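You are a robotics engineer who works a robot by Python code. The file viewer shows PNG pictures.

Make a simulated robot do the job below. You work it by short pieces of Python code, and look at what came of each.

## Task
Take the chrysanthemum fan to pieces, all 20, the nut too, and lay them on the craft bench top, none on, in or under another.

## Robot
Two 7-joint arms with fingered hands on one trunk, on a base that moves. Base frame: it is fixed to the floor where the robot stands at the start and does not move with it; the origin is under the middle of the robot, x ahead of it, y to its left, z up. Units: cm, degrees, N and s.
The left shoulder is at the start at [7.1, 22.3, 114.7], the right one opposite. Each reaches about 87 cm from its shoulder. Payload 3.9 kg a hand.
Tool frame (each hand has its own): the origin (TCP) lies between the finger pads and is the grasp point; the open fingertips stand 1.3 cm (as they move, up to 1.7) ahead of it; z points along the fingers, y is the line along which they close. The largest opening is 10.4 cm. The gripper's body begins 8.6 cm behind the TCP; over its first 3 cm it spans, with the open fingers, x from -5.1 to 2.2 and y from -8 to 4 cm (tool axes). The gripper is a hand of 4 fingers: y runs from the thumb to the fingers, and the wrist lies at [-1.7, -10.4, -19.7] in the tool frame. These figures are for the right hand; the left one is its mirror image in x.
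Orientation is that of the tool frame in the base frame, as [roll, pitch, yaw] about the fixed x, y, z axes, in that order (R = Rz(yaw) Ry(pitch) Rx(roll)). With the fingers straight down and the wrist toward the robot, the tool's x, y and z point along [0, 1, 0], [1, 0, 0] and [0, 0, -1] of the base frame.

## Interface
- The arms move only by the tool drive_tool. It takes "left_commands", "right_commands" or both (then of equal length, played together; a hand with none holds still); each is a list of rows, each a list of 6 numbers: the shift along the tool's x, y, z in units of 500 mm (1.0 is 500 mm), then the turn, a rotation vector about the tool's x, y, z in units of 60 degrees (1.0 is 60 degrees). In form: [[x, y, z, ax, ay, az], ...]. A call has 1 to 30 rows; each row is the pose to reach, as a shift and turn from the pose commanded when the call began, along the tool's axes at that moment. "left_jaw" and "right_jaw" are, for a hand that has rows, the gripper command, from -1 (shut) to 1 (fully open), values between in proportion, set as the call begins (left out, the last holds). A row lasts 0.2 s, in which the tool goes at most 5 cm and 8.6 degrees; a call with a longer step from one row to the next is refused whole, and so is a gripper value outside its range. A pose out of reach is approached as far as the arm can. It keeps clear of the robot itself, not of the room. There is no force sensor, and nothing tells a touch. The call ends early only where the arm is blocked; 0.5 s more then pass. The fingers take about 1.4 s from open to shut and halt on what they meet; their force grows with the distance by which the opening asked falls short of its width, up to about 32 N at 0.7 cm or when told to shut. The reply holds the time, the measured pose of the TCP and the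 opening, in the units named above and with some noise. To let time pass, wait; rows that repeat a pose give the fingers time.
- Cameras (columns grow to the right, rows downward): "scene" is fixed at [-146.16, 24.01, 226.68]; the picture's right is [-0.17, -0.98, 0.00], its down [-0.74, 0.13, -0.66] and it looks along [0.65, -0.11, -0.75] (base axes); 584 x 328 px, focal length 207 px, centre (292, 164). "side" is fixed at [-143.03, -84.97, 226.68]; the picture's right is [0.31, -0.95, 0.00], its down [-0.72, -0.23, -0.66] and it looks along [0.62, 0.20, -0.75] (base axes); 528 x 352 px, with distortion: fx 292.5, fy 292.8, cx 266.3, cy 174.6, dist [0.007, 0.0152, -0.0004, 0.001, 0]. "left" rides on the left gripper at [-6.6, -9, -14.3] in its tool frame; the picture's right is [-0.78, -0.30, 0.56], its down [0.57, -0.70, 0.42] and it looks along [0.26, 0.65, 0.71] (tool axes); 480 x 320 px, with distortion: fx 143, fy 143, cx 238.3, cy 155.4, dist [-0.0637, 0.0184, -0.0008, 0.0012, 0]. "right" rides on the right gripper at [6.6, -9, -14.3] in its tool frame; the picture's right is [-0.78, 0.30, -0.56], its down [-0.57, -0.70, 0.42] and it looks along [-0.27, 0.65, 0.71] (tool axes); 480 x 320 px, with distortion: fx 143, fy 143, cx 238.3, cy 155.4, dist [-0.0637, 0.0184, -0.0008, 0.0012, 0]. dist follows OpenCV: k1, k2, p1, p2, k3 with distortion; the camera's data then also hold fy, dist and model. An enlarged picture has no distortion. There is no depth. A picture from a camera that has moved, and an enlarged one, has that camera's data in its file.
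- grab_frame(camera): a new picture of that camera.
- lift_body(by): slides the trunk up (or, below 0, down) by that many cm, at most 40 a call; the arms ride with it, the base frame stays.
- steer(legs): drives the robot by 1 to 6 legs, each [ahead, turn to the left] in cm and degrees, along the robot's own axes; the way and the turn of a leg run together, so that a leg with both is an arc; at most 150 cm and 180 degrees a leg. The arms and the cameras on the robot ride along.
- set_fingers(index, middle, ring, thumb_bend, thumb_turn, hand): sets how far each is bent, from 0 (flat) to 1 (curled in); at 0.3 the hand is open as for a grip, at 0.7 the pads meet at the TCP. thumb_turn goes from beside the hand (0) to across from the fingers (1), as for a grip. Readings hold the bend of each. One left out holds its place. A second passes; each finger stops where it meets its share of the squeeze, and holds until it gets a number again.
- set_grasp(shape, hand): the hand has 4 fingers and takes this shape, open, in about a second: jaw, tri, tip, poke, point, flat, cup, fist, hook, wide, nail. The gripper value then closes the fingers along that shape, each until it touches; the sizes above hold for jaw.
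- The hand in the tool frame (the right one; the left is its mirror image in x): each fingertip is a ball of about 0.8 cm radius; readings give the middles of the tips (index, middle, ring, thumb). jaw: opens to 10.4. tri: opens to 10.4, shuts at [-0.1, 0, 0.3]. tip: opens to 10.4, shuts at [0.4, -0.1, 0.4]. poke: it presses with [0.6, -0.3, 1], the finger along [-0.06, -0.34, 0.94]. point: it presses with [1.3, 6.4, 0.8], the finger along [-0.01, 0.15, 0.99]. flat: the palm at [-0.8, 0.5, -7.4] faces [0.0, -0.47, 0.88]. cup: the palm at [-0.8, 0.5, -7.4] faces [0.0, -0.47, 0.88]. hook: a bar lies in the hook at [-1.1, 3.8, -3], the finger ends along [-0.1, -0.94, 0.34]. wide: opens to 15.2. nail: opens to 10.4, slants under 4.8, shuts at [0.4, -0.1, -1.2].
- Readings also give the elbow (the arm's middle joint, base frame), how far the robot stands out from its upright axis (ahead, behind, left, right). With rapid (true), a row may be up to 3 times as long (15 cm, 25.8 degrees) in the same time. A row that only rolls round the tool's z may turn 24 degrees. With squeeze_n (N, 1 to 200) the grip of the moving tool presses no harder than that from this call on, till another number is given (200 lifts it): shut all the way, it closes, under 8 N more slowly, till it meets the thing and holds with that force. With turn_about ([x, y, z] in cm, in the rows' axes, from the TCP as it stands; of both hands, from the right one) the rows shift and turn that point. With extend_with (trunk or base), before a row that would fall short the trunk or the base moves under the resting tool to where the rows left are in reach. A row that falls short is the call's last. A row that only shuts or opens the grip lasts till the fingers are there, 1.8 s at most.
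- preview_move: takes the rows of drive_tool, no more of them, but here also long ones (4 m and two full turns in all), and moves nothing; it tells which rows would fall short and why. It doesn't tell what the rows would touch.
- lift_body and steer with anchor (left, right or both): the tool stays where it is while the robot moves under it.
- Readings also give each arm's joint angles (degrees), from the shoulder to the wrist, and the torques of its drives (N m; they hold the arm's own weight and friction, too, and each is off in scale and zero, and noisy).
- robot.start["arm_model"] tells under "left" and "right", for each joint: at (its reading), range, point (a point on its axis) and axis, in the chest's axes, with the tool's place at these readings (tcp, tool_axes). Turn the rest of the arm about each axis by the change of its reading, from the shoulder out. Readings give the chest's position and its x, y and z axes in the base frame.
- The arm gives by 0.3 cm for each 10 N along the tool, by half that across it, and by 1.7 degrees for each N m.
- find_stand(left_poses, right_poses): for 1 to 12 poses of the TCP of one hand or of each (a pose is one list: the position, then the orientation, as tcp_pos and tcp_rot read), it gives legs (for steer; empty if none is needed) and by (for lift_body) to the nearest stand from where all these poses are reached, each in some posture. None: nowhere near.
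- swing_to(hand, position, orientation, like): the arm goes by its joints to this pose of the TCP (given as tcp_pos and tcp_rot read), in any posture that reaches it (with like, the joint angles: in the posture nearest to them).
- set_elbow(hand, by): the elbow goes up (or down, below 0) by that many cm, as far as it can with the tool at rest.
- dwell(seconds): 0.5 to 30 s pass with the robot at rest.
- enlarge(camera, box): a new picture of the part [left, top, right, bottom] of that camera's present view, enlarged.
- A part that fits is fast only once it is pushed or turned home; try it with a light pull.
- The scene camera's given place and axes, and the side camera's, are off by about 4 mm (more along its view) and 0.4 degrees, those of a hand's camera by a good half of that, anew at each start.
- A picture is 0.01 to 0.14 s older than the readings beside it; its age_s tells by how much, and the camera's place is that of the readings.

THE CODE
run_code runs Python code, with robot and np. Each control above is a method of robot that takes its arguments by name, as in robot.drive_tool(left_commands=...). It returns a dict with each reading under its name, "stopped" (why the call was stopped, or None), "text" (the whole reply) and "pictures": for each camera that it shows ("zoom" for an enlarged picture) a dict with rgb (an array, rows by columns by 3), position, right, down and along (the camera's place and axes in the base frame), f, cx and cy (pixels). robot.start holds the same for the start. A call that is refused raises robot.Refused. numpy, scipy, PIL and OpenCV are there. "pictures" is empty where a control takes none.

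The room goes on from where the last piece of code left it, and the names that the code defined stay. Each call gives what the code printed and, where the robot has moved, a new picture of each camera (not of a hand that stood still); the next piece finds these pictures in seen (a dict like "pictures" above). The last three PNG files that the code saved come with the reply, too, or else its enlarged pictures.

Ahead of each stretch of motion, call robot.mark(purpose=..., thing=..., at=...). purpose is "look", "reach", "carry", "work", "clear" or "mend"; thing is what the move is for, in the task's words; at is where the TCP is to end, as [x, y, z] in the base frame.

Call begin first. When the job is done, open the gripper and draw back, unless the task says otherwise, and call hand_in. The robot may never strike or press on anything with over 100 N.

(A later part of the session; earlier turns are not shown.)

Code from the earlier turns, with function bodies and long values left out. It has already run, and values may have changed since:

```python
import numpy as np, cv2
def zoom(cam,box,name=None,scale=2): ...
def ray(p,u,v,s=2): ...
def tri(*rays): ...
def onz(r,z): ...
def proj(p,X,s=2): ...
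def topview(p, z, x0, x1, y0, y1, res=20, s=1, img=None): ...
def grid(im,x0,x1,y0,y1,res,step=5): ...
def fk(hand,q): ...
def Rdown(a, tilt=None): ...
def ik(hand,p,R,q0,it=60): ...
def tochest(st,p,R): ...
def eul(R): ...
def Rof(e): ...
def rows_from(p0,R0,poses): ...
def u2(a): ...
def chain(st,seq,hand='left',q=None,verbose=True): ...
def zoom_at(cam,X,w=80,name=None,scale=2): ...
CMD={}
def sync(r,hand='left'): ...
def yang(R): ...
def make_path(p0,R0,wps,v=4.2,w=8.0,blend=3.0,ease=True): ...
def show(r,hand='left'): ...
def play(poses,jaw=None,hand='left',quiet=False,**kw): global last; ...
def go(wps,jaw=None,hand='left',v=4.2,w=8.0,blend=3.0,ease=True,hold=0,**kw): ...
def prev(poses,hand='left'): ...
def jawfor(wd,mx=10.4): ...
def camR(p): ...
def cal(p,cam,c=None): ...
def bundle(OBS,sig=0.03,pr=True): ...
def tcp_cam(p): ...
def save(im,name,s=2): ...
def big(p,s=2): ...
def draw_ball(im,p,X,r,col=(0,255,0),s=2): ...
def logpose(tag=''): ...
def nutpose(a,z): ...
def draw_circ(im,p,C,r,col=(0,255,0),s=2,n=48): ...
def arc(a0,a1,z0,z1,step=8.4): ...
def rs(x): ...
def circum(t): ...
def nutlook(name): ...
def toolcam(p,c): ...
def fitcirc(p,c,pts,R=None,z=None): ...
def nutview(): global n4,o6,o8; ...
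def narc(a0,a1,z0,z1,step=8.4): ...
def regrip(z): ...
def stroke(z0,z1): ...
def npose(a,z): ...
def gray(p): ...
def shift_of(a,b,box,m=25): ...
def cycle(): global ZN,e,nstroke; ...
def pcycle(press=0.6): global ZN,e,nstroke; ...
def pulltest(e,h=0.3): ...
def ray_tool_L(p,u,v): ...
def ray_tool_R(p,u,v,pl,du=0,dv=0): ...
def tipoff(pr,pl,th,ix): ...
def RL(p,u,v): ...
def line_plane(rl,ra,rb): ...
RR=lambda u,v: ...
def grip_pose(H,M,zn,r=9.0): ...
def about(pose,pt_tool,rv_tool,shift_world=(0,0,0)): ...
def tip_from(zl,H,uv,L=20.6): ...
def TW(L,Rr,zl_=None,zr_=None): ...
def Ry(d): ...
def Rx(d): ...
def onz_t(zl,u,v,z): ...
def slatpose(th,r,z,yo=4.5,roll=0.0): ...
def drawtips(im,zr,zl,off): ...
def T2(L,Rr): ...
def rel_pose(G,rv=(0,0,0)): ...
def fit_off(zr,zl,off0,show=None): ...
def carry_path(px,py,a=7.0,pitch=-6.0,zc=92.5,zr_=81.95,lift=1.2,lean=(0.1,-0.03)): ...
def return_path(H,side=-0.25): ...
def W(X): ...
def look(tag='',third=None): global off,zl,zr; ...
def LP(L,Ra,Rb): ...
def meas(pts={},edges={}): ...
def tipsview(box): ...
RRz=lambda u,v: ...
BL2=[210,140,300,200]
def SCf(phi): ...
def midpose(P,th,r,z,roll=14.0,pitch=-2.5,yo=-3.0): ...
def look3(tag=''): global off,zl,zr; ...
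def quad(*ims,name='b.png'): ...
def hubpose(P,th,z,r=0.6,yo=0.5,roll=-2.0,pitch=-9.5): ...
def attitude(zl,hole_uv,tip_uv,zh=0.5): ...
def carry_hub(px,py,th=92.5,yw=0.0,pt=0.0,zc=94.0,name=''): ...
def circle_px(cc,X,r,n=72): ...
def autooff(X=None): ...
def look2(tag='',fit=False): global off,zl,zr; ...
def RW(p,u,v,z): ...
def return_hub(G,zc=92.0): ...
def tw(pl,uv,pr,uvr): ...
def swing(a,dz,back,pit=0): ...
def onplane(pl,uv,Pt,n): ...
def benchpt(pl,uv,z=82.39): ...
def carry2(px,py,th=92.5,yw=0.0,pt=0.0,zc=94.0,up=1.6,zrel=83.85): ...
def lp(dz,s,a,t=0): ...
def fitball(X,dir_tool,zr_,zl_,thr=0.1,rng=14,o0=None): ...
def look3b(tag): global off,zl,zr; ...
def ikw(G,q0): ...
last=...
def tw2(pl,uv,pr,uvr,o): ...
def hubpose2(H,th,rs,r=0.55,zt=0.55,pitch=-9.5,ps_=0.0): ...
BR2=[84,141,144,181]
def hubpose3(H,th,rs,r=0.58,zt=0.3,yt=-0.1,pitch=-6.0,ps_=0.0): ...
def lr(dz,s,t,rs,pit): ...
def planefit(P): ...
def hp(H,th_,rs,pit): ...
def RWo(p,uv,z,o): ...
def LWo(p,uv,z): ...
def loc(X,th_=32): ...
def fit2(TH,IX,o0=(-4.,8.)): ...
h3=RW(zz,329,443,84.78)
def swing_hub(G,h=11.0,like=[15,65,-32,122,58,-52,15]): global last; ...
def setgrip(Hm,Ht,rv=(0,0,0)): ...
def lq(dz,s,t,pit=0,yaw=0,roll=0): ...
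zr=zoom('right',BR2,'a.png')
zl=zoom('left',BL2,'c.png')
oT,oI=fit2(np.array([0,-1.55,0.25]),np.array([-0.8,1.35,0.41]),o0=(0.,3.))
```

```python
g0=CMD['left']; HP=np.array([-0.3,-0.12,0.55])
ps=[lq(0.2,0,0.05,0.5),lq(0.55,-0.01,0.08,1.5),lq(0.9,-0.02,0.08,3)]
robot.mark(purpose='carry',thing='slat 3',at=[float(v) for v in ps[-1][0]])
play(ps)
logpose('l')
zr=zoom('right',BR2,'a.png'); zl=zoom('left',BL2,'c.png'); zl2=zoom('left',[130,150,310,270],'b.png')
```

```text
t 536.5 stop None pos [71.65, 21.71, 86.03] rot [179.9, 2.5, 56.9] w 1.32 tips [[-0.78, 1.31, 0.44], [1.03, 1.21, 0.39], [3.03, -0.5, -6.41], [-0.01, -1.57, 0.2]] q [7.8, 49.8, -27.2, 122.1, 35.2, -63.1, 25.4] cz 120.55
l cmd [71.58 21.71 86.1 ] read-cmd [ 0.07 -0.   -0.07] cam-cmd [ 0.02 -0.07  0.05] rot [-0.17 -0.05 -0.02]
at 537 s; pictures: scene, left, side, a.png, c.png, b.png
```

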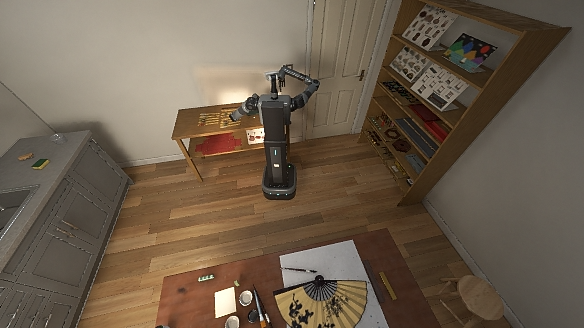

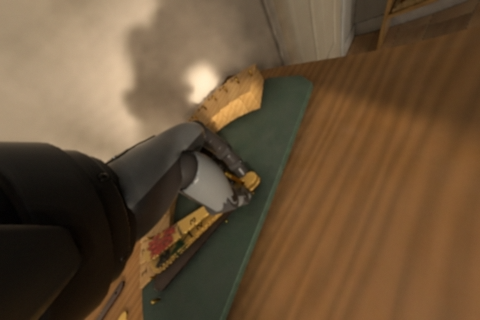

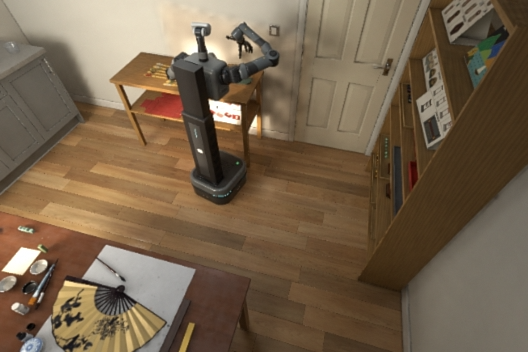

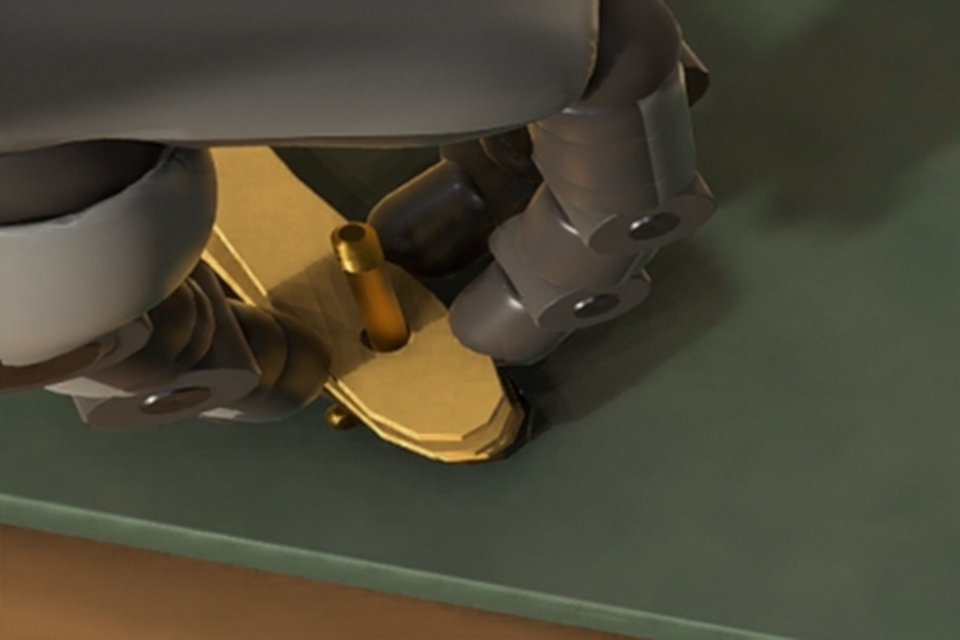

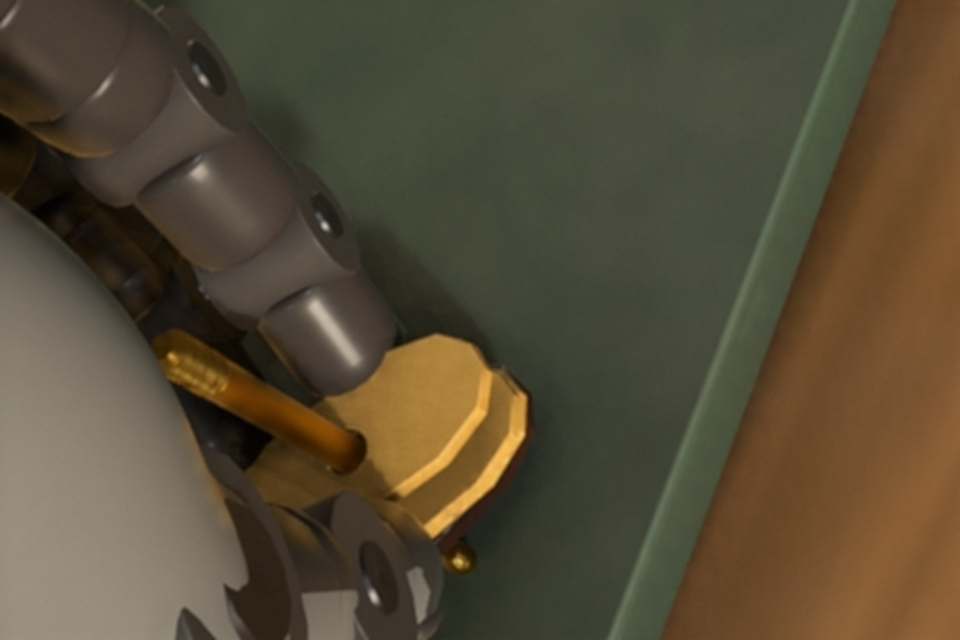

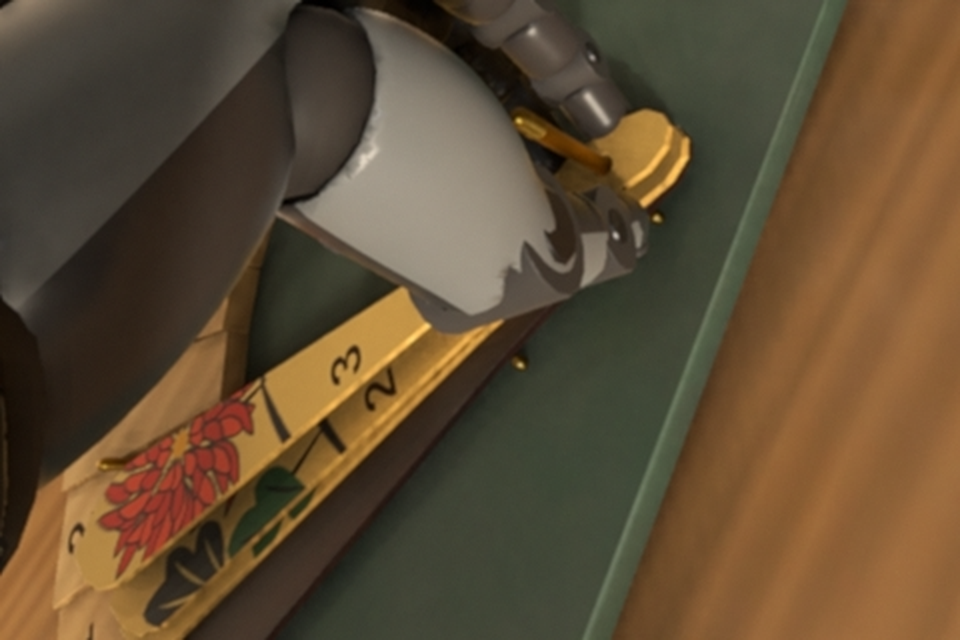

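```python
ps=[lq(1.4,0.03,0.12,5),lq(2.1,0.06,0.15,7),lq(2.7,0.08,0.16,8.5),lq(3.05,0.08,0.16,9)]
robot.mark(purpose='carry',thing='slat 3',at=[float(v) for v in ps[-1][0]])
play(ps)
logpose('l')
zr=zoom('right',BR2,'a.png'); zl=zoom('left',[222,165,267,195],'c.png'); zl2=zoom('left',[130,150,310,270],'b.png')
```

```text
t 537.8 stop None pos [71.76, 21.75, 88.15] rot [-179.8, -3.5, 56.9] w 1.32 tips [[-0.78, 1.31, 0.44], [1.03, 1.21, 0.39], [3.03, -0.5, -6.41], [-0.01, -1.57, 0.2]] q [10.3, 50.6, -28.9, 124.9, 30.3, -68.5, 27.3] cz 120.55
l cmd [71.67 21.7  88.28] read-cmd [ 0.09  0.05 -0.13] cam-cmd [0.24 0.11 0.1 ] rot [ 0.13  0.17 -0.08]
at 538 s; pictures: scene, left, side, a.png, c.png, b.png
```

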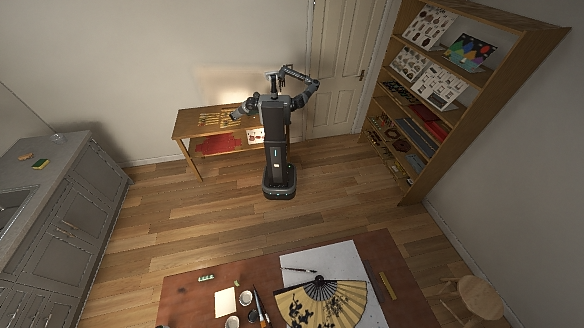

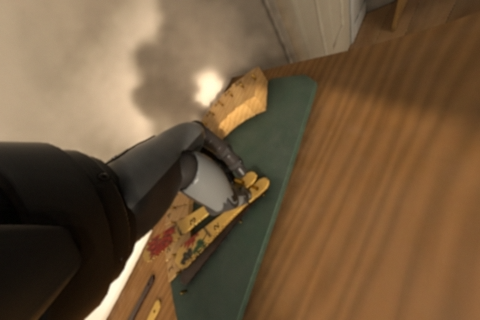

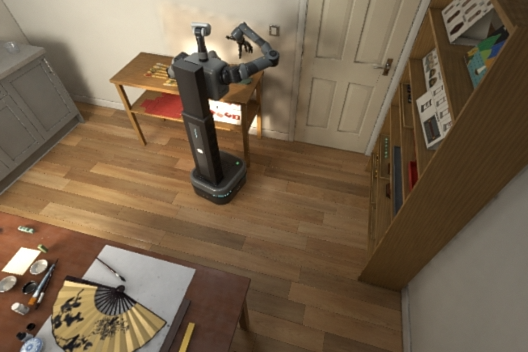

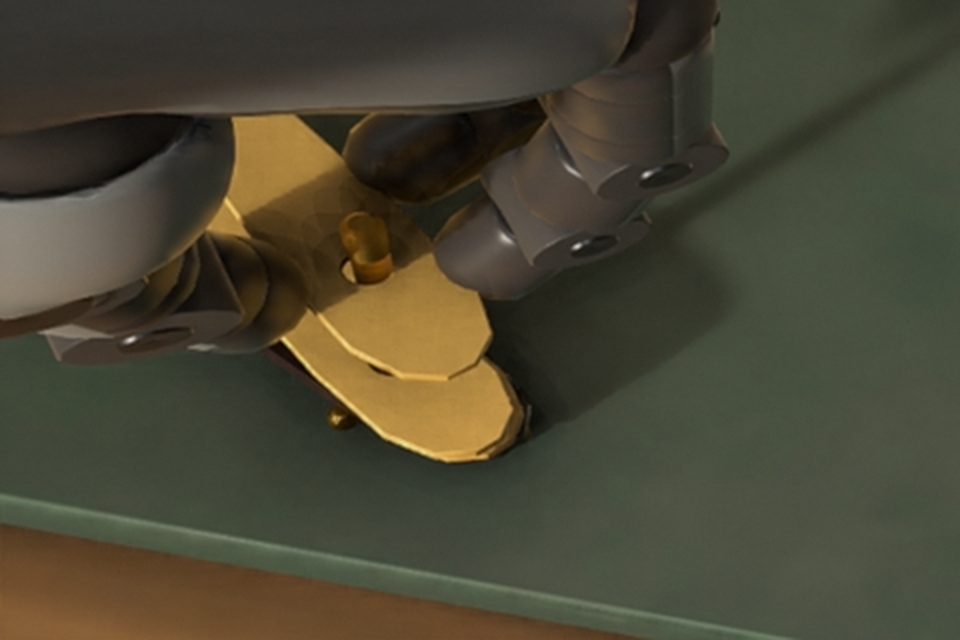

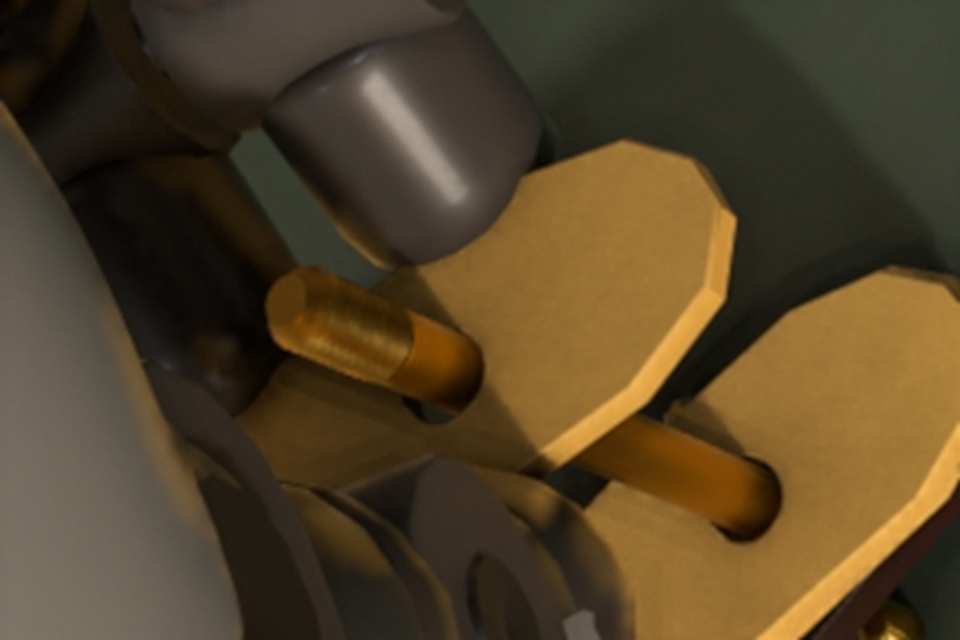

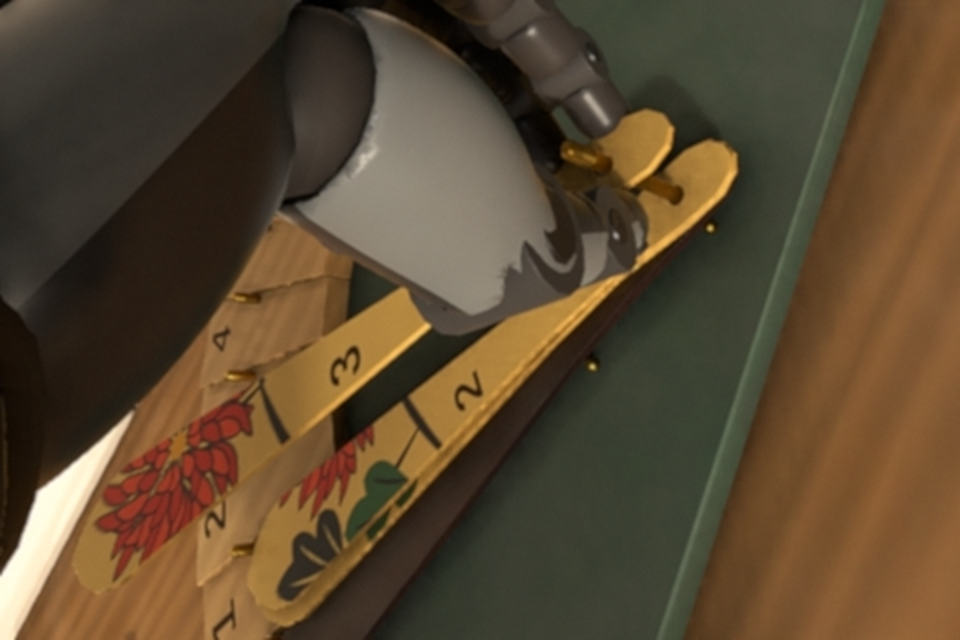

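```python
ps=[lq(3.1,0.04,0.23,9),lq(3.35,0.04,0.23,9),lq(3.75,0.04,0.23,9),lq(4.2,0.04,0.23,9)]
robot.mark(purpose='carry',thing='slat 3',at=[float(v) for v in ps[-1][0]])
play(ps)
logpose('l')
zr=zoom('right',BR2,'a.png'); zl=zoom('left',[222,165,267,195],'c.png'); zl2=zoom('left',[130,150,310,270],'b.png')
```

```text
t 539.0 stop None pos [71.79, 21.49, 89.18] rot [-179.8, -3.4, 57.0] w 1.31 tips [[-0.78, 1.31, 0.44], [1.03, 1.21, 0.39], [2.98, -0.44, -6.49], [-0.01, -1.57, 0.2]] q [11.1, 50.8, -28.2, 125.7, 31.4, -69.9, 27.4] cz 120.55
l cmd [71.71 21.63 89.43] read-cmd [ 0.08 -0.14 -0.25] cam-cmd [ 0.19 -0.01 -0.12] rot [-0.03  0.15 -0.1 ]
at 539 s; pictures: scene, left, side, a.png, c.png, b.png
```

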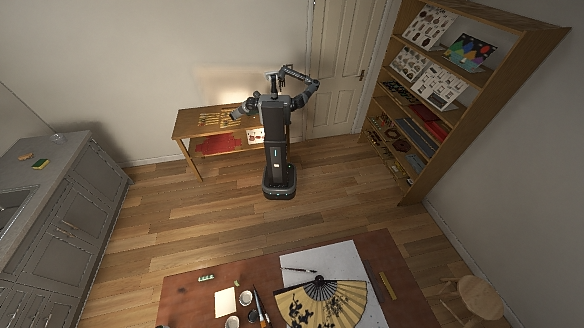

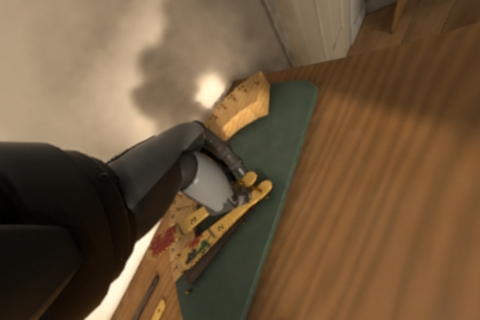

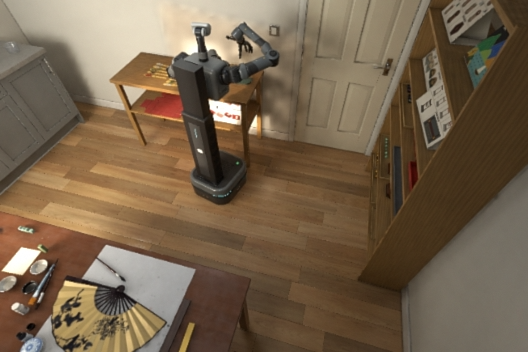

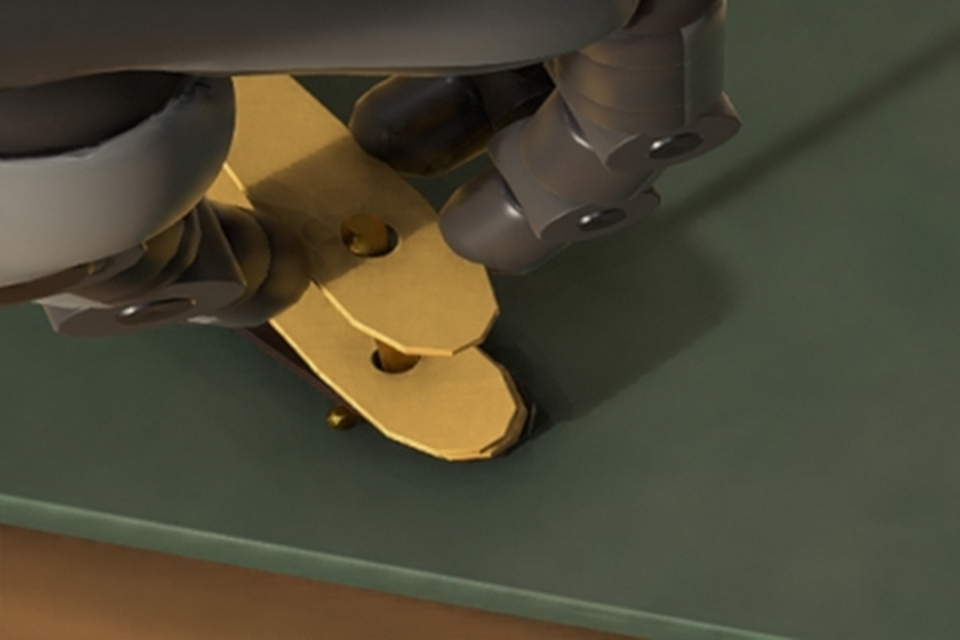

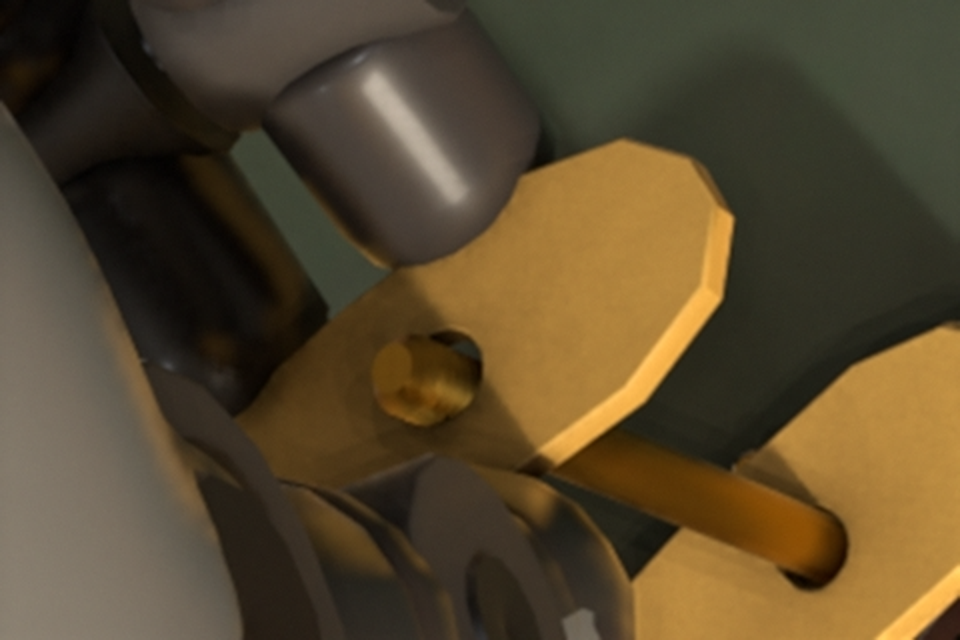

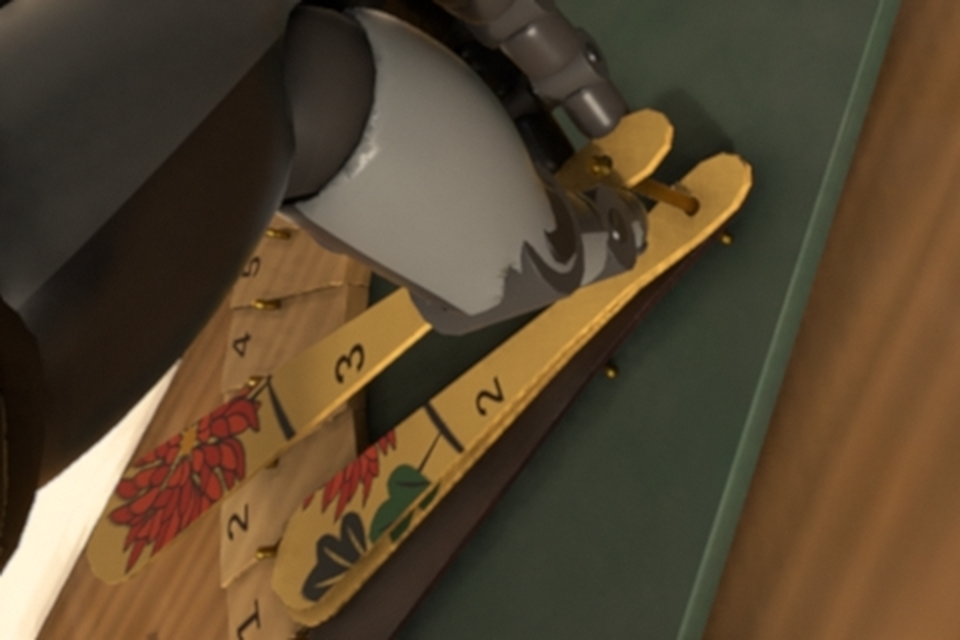

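```python
Hh4,yw,pt=attitude(zl2,(602,167),(90,570),zh=0.5)
ps=carry2(53.6,77.5,95.5,yw,pt,zc=94.0,up=1.0,zrel=83.75)
robot.mark(purpose='carry',thing='slat 3',at=[float(v) for v in ps[-1][0]])
play(ps)
logpose('p')
zl2=zoom('left',[120,100,360,260],'a.png')
```

```text
hole [-0.3  -0.15  0.5 ] tip [20.19 -2.3   0.26] yaw -6.0 tip down -0.7
21 tip max x 82.6 tip z [90.9 93.5 92.6 91.4 90.2 88.7 83.9] [array([0. , 0. , 0.5]), array([-0.1,  0.2,  1.5]), array([-0.6,  1.8,  2.8]), array([-1.3,  4.1,  4.2])]
t 543.5 stop None pos [53.51, 77.44, 83.55] rot [-179.9, 2.3, 89.4] w 1.38 tips [[-0.78, 1.31, 0.44], [1.15, 1.28, 0.35], [2.98, -0.44, -6.49], [0.07, -1.56, 0.21]] q [-40.9, 46.3, 44.8, 91.6, 82.0, -58.9, -33.1] cz 120.55
p cmd [53.6  77.5  83.75] read-cmd [-0.09 -0.06 -0.2 ] cam-cmd [-0.01  0.06 -0.15] rot [-0.18  0.02  0.15]
at 544 s; pictures: scene, left, side, a.png
```

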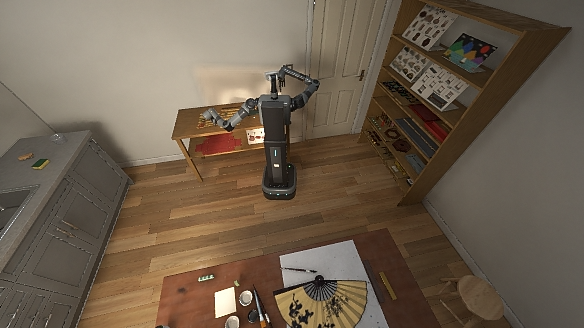

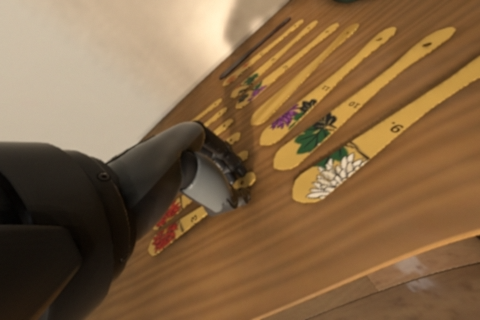

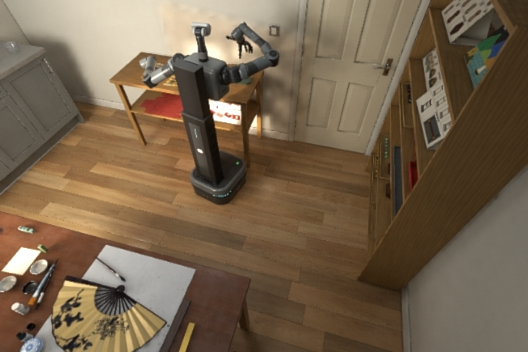

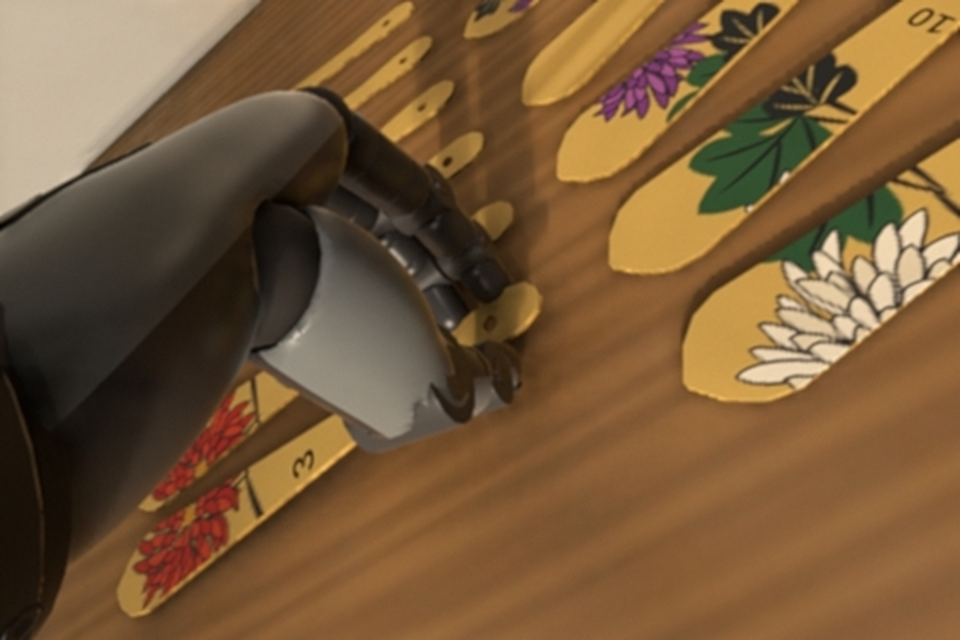

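```python
G=CMD['left']
robot.mark(purpose='clear',thing='slat 3',at=[56.5,73.0,95.0])
play([G,G],jaw=jawfor(3.2),quiet=True)
go([(G[0]+[0,0,2.5],G[1],1.6),(np.array([56.5,73.0,95.0]),Rdown(-3)@Ry(-5),4.2)],blend=1.5)
zl2=zoom('left',[100,140,310,280],'a.png'); zz=zoom('right',[96,146,132,170],'b.png'); zw=zoom('right',[10,60,160,180],'c.png')
```

```text
t 546.8 stop None pos [56.4, 73.14, 95.12] rot [-179.8, 4.8, 86.9] w 3.21 tips [[-0.92, 2.4, 0.42], [1.07, 2.45, 0.43], [2.96, -0.76, -5.47], [0.0, -2.39, 0.16]] q [-45.5, 51.6, 54.8, 104.2, 86.2, -68.8, -20.3] cz 120.61
at 547 s; pictures: scene, left, side, a.png, b.png, c.png
```

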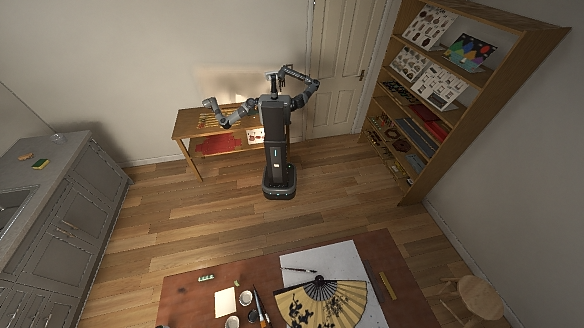

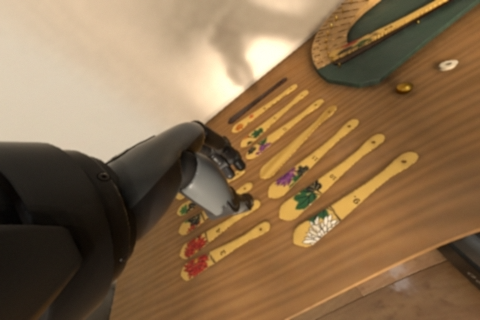

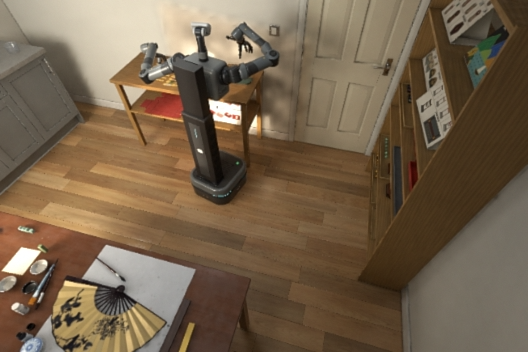

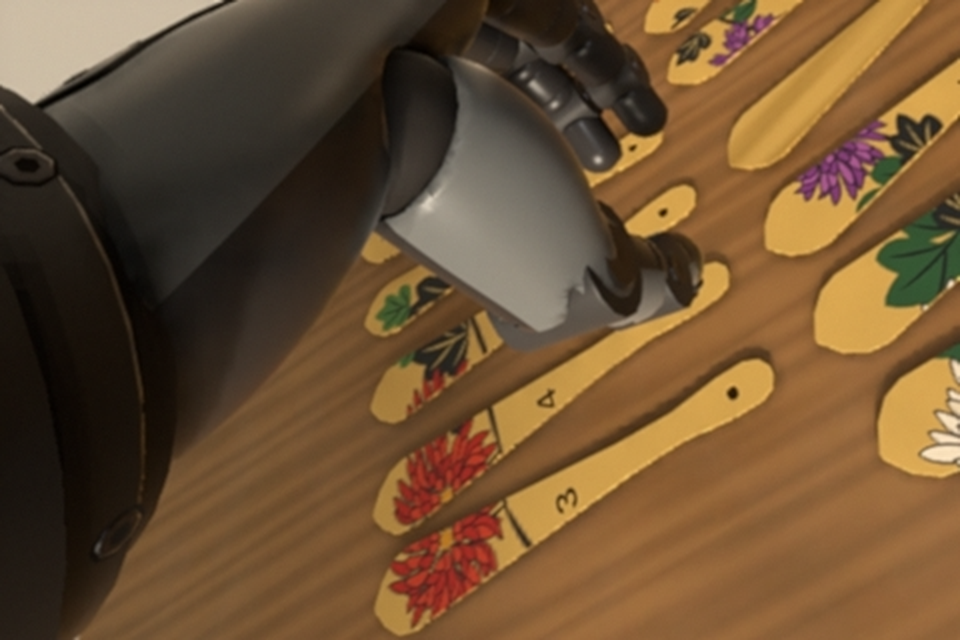

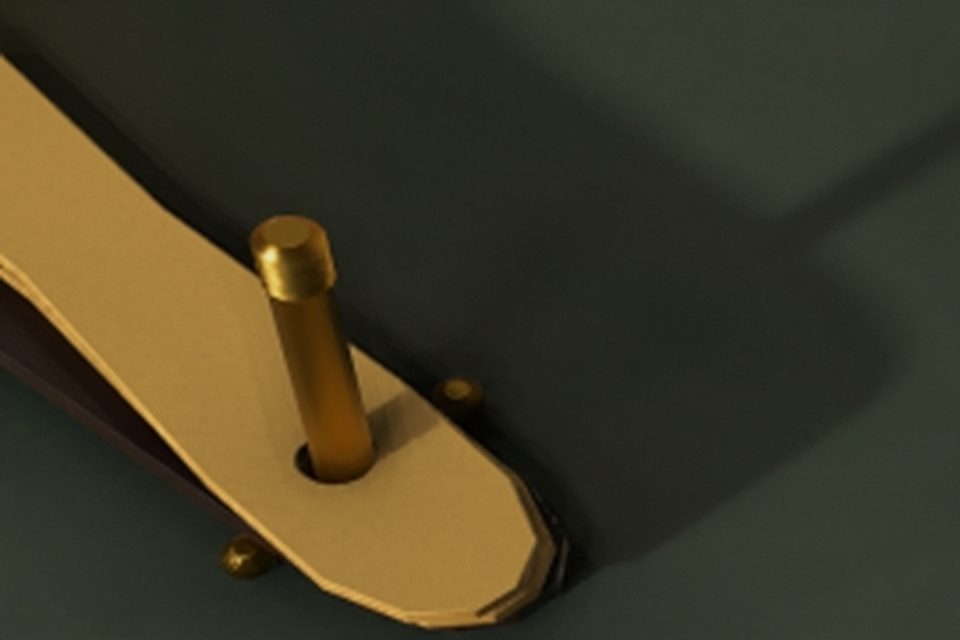

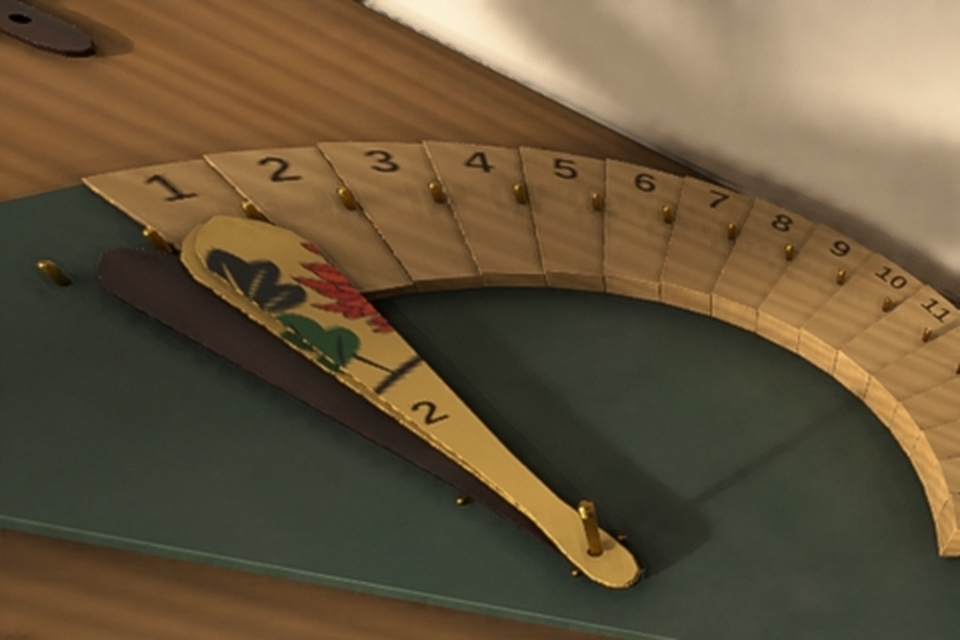

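```python
h2=RW(zz,333,459,84.55); t2=RW(zw,215,217,84.45); print(h2,t2,np.degrees(np.arctan2(*(t2-h2)[1::-1])))
print('slat3',benchpt(zl2,(733,393)),benchpt(zl2,(380,615)),'slat4 tip',benchpt(zl2,(377,515)))
H2=np.array([71.30,21.52,84.56])+(h2-h3)*[1,1,0]
th=66.0
G=hubpose3(H2,th-1.5,1.0,r=0.38,zt=0.42,yt=-0.08,pitch=-5.5); print(H2,G[0])
robot.mark(purpose='reach',thing='slat 2',at=[float(v) for v in G[0]])
swing_hub(G,like=[12,58,-22,128,45,-68,33])
go([(G[0]+[0,0,2.0],G[1],2.6),(G[0]+[0,0,0.3],G[1],0.7)],jaw=jawfor(3.5),blend=0.5)
oT,oI=look3b('s2')
```

```text
[71.77 21.62 84.55] [80.18 40.58 84.45] 66.07958252230027
slat3 [53.3 76.8 82.4] [52.6 96.8 82.4] slat4 tip [56.5 96.7 82.4]
[71.23 21.47 84.56] [71.47525153 21.81696482 84.94297141]
t 549.4 stop None pos [71.52, 21.83, 95.93] rot [179.2, 5.7, 64.8] w 3.21 tips [[-0.92, 2.4, 0.42], [1.07, 2.45, 0.43], [2.96, -0.76, -5.47], [0.0, -2.39, 0.16]] q [12.4, 54.8, -19.6, 131.2, 42.1, -74.4, 37.8] cz 120.38
t 551.4 stop None pos [71.59, 21.9, 85.11] rot [179.2, 5.7, 64.8] w 3.56 tips [[-0.91, 2.45, 0.42], [1.11, 2.53, 0.39], [2.96, -0.76, -5.47], [0.06, -2.62, 0.17]] q [5.8, 49.7, -28.1, 121.9, 30.3, -61.1, 35.1] cz 120.38
s2 cmd [71.48 21.82 85.24] read-cmd [ 0.11  0.08 -0.13] cam-cmd [ 0.12  0.05 -0.07] rot [-0.15  0.17  0.3 ]
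(np.float64(20.860701035842492), array([4., 4.])) (np.float64(27.649625233762606), array([0., 3.]))
at 551 s; pictures: scene, left, side, c.png, a.png
```

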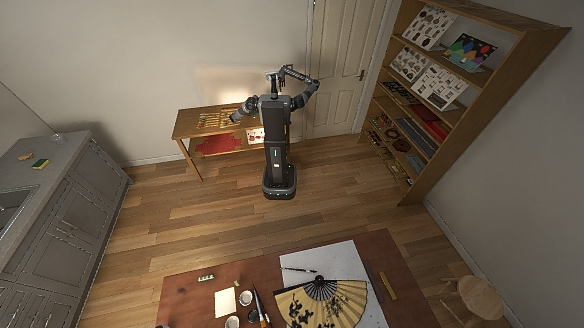

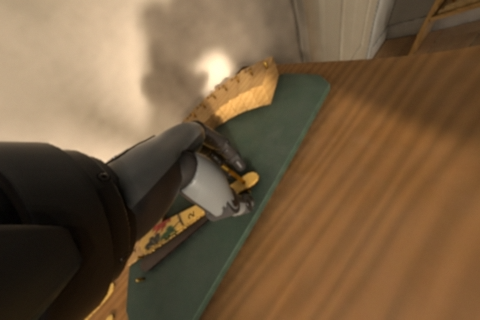

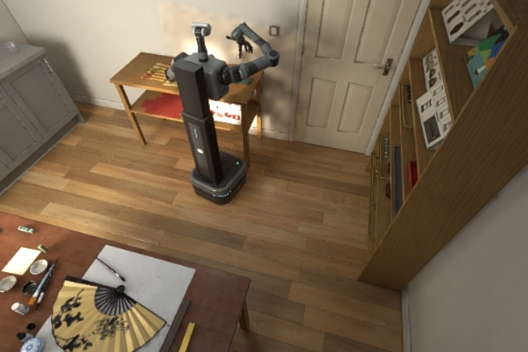

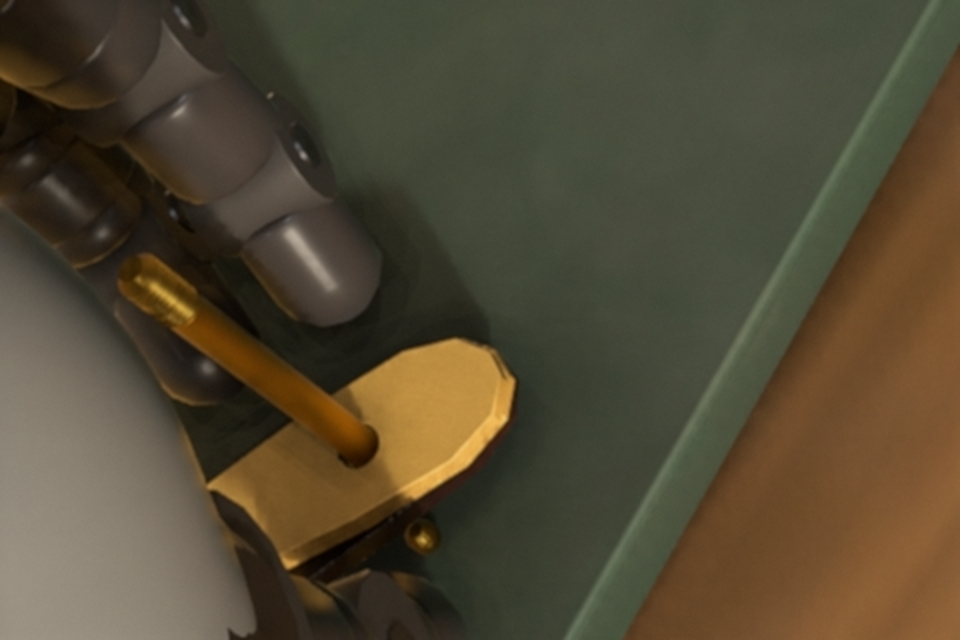

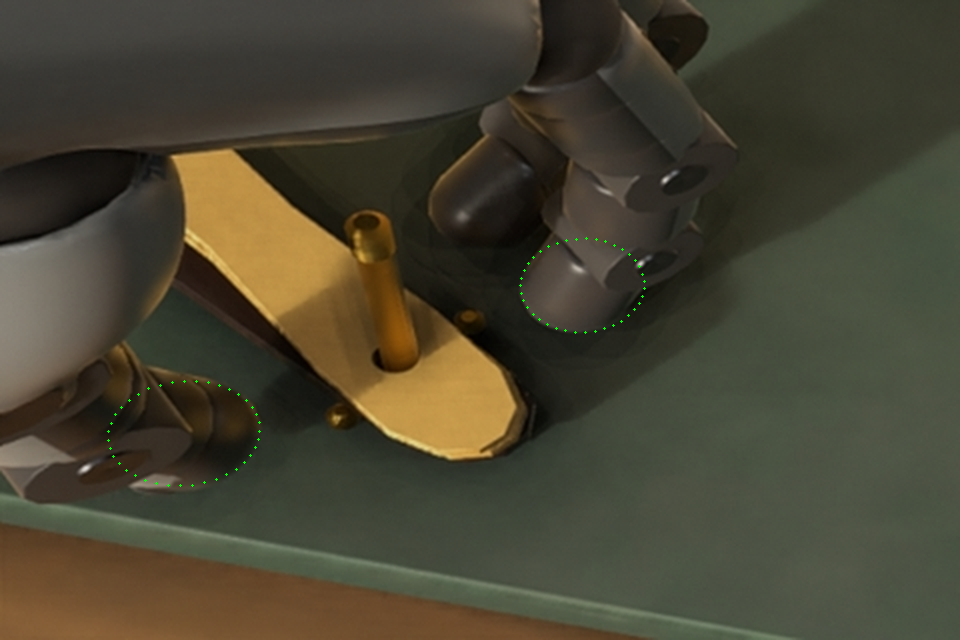

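```python
for o in (oT,oI):
    print(tw2(zl,(358,446),zr,(395,357),o), tw2(zl,(134,270),zr,(368,221),o), tw2(zl,(422,535),zr,(340,417),o))
    P={}
    for k,(a,b) in {'hole':((358,446),(395,357)),'L1':((451,458),(386,431)),'L2':((494,414),(437,451)),'R1':((488,350),(502,433)),'R2':((458,339),(514,406)),'R3':((400,352),(503,367))}.items():
        X,er,Wd=tw2(zl,a,zr,b,o); P[k]=X; print(' ',k,X,er,Wd)
    c=planefit(P)
```

```text
(array([-0.36, -0.02,  0.65]), [0.06, 0.06], array([71.29, 21.44, 84.63])) (array([-0.66,  0.34, -3.88]), [0.08, 0.08], array([71.6 , 21.44, 89.17])) (array([-0.35, -0.99,  1.57]), [0.06, 0.06], array([70.39, 21.78, 83.7 ]))
  hole [-0.36 -0.02  0.65] [0.06, 0.06] [71.29 21.44 84.63]
  L1 [-1.41 -0.85  0.6 ] [0.06, 0.06] [70.09 20.86 84.77]
  L2 [-2.06 -0.59  0.74] [0.07, 0.07] [70.04 20.15 84.69]
  R1 [-2.32  0.19  0.76] [0.07, 0.07] [70.64 19.58 84.71]
  R2 [-2.01  0.58  0.81] [0.08, 0.08] [71.12 19.69 84.64]
  R3 [-1.26  0.92  0.88] [0.05, 0.05] [71.75 20.21 84.5 ]
z = -0.053 x + 0.129 y + 0.652  pitch -3.0  roll 7.4
(array([-0.34,  0.03,  0.74]), [0.05, 0.05], array([71.34, 21.43, 84.54])) (array([-0.65,  0.38, -3.83]), [0.06, 0.06], array([71.64, 21.43, 89.12])) (array([-0.32, -0.95,  1.67]), [0.04, 0.04], array([70.44, 21.78, 83.6 ]))
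  hole [-0.34  0.03  0.74] [0.05, 0.05] [71.34 21.43 84.54]
  L1 [-1.4  -0.81  0.7 ] [0.05, 0.05] [70.13 20.84 84.67]
  L2 [-2.05 -0.54  0.84] [0.05, 0.05] [70.09 20.13 84.59]
  R1 [-2.31  0.23  0.86] [0.05, 0.05] [70.67 19.56 84.61]
  R2 [-2.    0.63  0.9 ] [0.06, 0.06] [71.17 19.66 84.55]
  R3 [-1.25  0.97  0.97] [0.03, 0.03] [71.79 20.19 84.41]
z = -0.057 x + 0.123 y + 0.736  pitch -3.3  roll 7.0
at 551 s; pictures: none, as the robot has not moved
```

```python
G=setgrip((-0.35,0.0,0.69),(-0.36,-0.05,0.42),(3,0,0))
robot.mark(purpose='reach',thing='slat 2',at=[float(v) for v in G[0]])
play([G,G])
oT,oI=look3b('s2')
```

```text
t 552.0 stop None pos [71.54, 21.68, 84.92] rot [-178.2, 5.4, 64.6] w 3.56 tips [[-0.91, 2.45, 0.42], [1.11, 2.55, 0.31], [2.96, -0.76, -5.47], [0.06, -2.62, 0.17]] q [8.1, 49.7, -29.0, 120.6, 32.7, -63.7, 34.4] cz 120.38
s2 cmd [71.54 21.77 84.97] read-cmd [ 0.   -0.09 -0.05] cam-cmd [ 0.08 -0.03 -0.12] rot [-0.02 -0.06  0.06]
(np.float64(21.818248470892282), array([-9.,  1.])) (np.float64(27.98712859957183), array([-12.,   1.]))
at 552 s; pictures: scene, left, side, c.png, a.png
```

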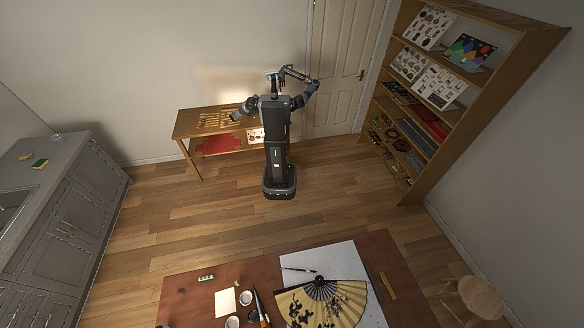

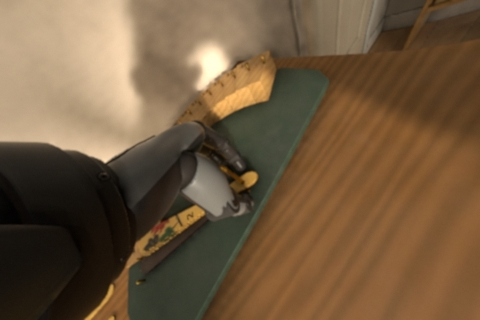

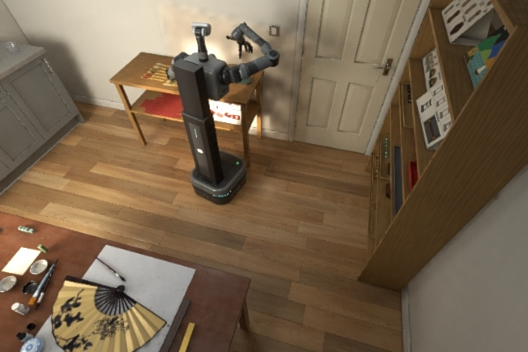

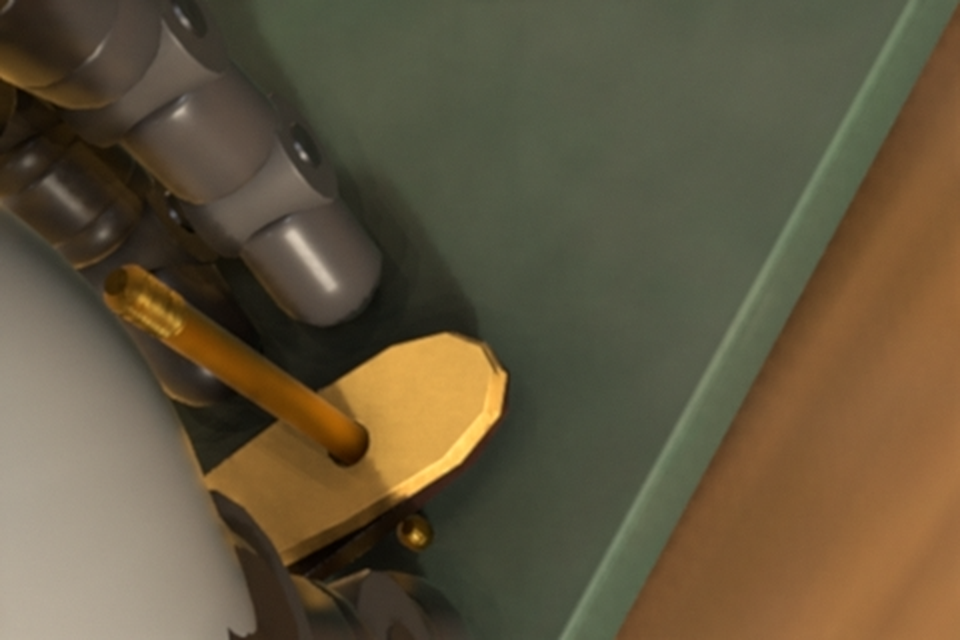

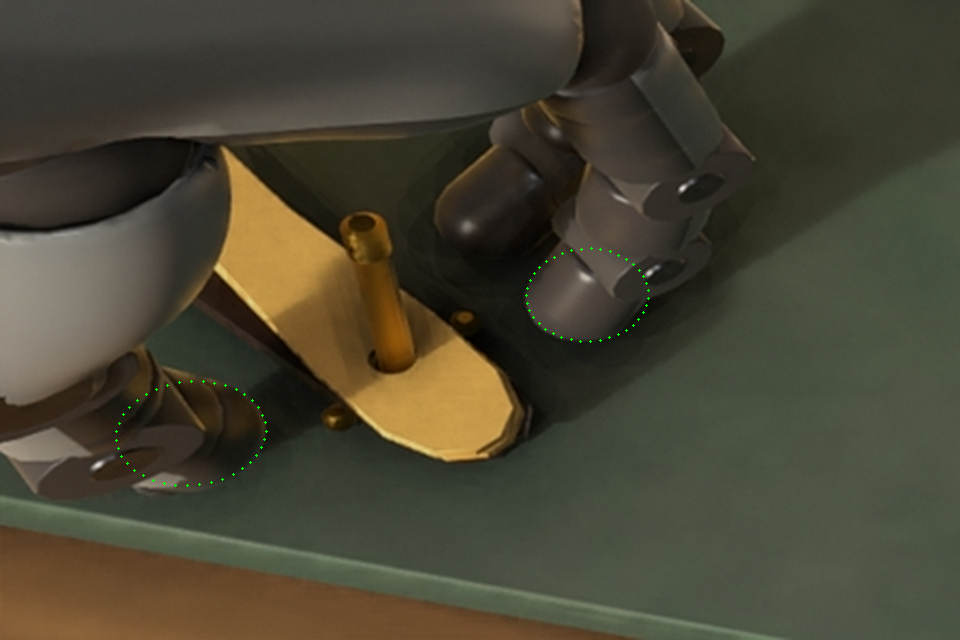

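```python
for o in (oT,oI):
    print(tw2(zl,(348,444),zr,(391,358),o), tw2(zl,(119,282),zr,(363,222),o), tw2(zl,(415,532),zr,(336,417),o))
    P={}
    for k,(a,b) in {'hole':((348,444),(391,358)),'L1':((441,455),(382,432)),'L2':((485,409),(433,452)),'R1':((480,344),(498,434)),'R2':((449,333),(510,407)),'R3':((390,348),(497,368))}.items():
        X,er,Wd=tw2(zl,a,zr,b,o); P[k]=X
    c=planefit(P)
```

```text
(array([-0.39, -0.12,  0.33]), [0.06, 0.06], array([71.24, 21.45, 84.68])) (array([-0.67, -0.01, -4.25]), [0.08, 0.08], array([71.55, 21.48, 89.26])) (array([-0.38, -1.04,  1.31]), [0.06, 0.06], array([70.34, 21.78, 83.74]))
z = -0.028 x + 0.123 y + 0.343  pitch -1.6  roll 7.0
(array([-0.36, -0.08,  0.41]), [0.05, 0.05], array([71.28, 21.45, 84.6 ])) (array([-0.65,  0.03, -4.2 ]), [0.07, 0.07], array([71.59, 21.47, 89.21])) (array([-0.34, -1.  ,  1.4 ]), [0.05, 0.05], array([70.39, 21.8 , 83.65]))
z = -0.028 x + 0.123 y + 0.419  pitch -1.6  roll 7.0
at 552 s; pictures: none, as the robot has not moved
```

```python
robot.mark(purpose='reach',thing='slat 2',at=[float(v) for v in CMD['left'][0]])
play([CMD['left']],jaw=-1,squeeze_n=6)
logpose('closed')
zr=zoom('right',BR2,'a.png'); zl=zoom('left',BL2,'c.png'); zl2=zoom('left',[130,150,310,270],'b.png')
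```

```text
t 553.9 stop None pos [71.49, 21.69, 84.94] rot [-178.2, 5.4, 64.6] w 1.39 tips [[-0.8, 1.35, 0.36], [1.13, 1.32, 0.28], [2.99, -0.66, -5.84], [0.03, -1.68, 0.22]] q [8.1, 49.7, -29.0, 120.6, 32.7, -63.7, 34.5] cz 120.38
closed cmd [71.54 21.77 84.97] read-cmd [-0.05 -0.08 -0.03] cam-cmd [ 0.1   0.06 -0.03] rot [-0.13 -0.18  0.07]
at 554 s; pictures: scene, left, side, a.png, c.png, b.png
```

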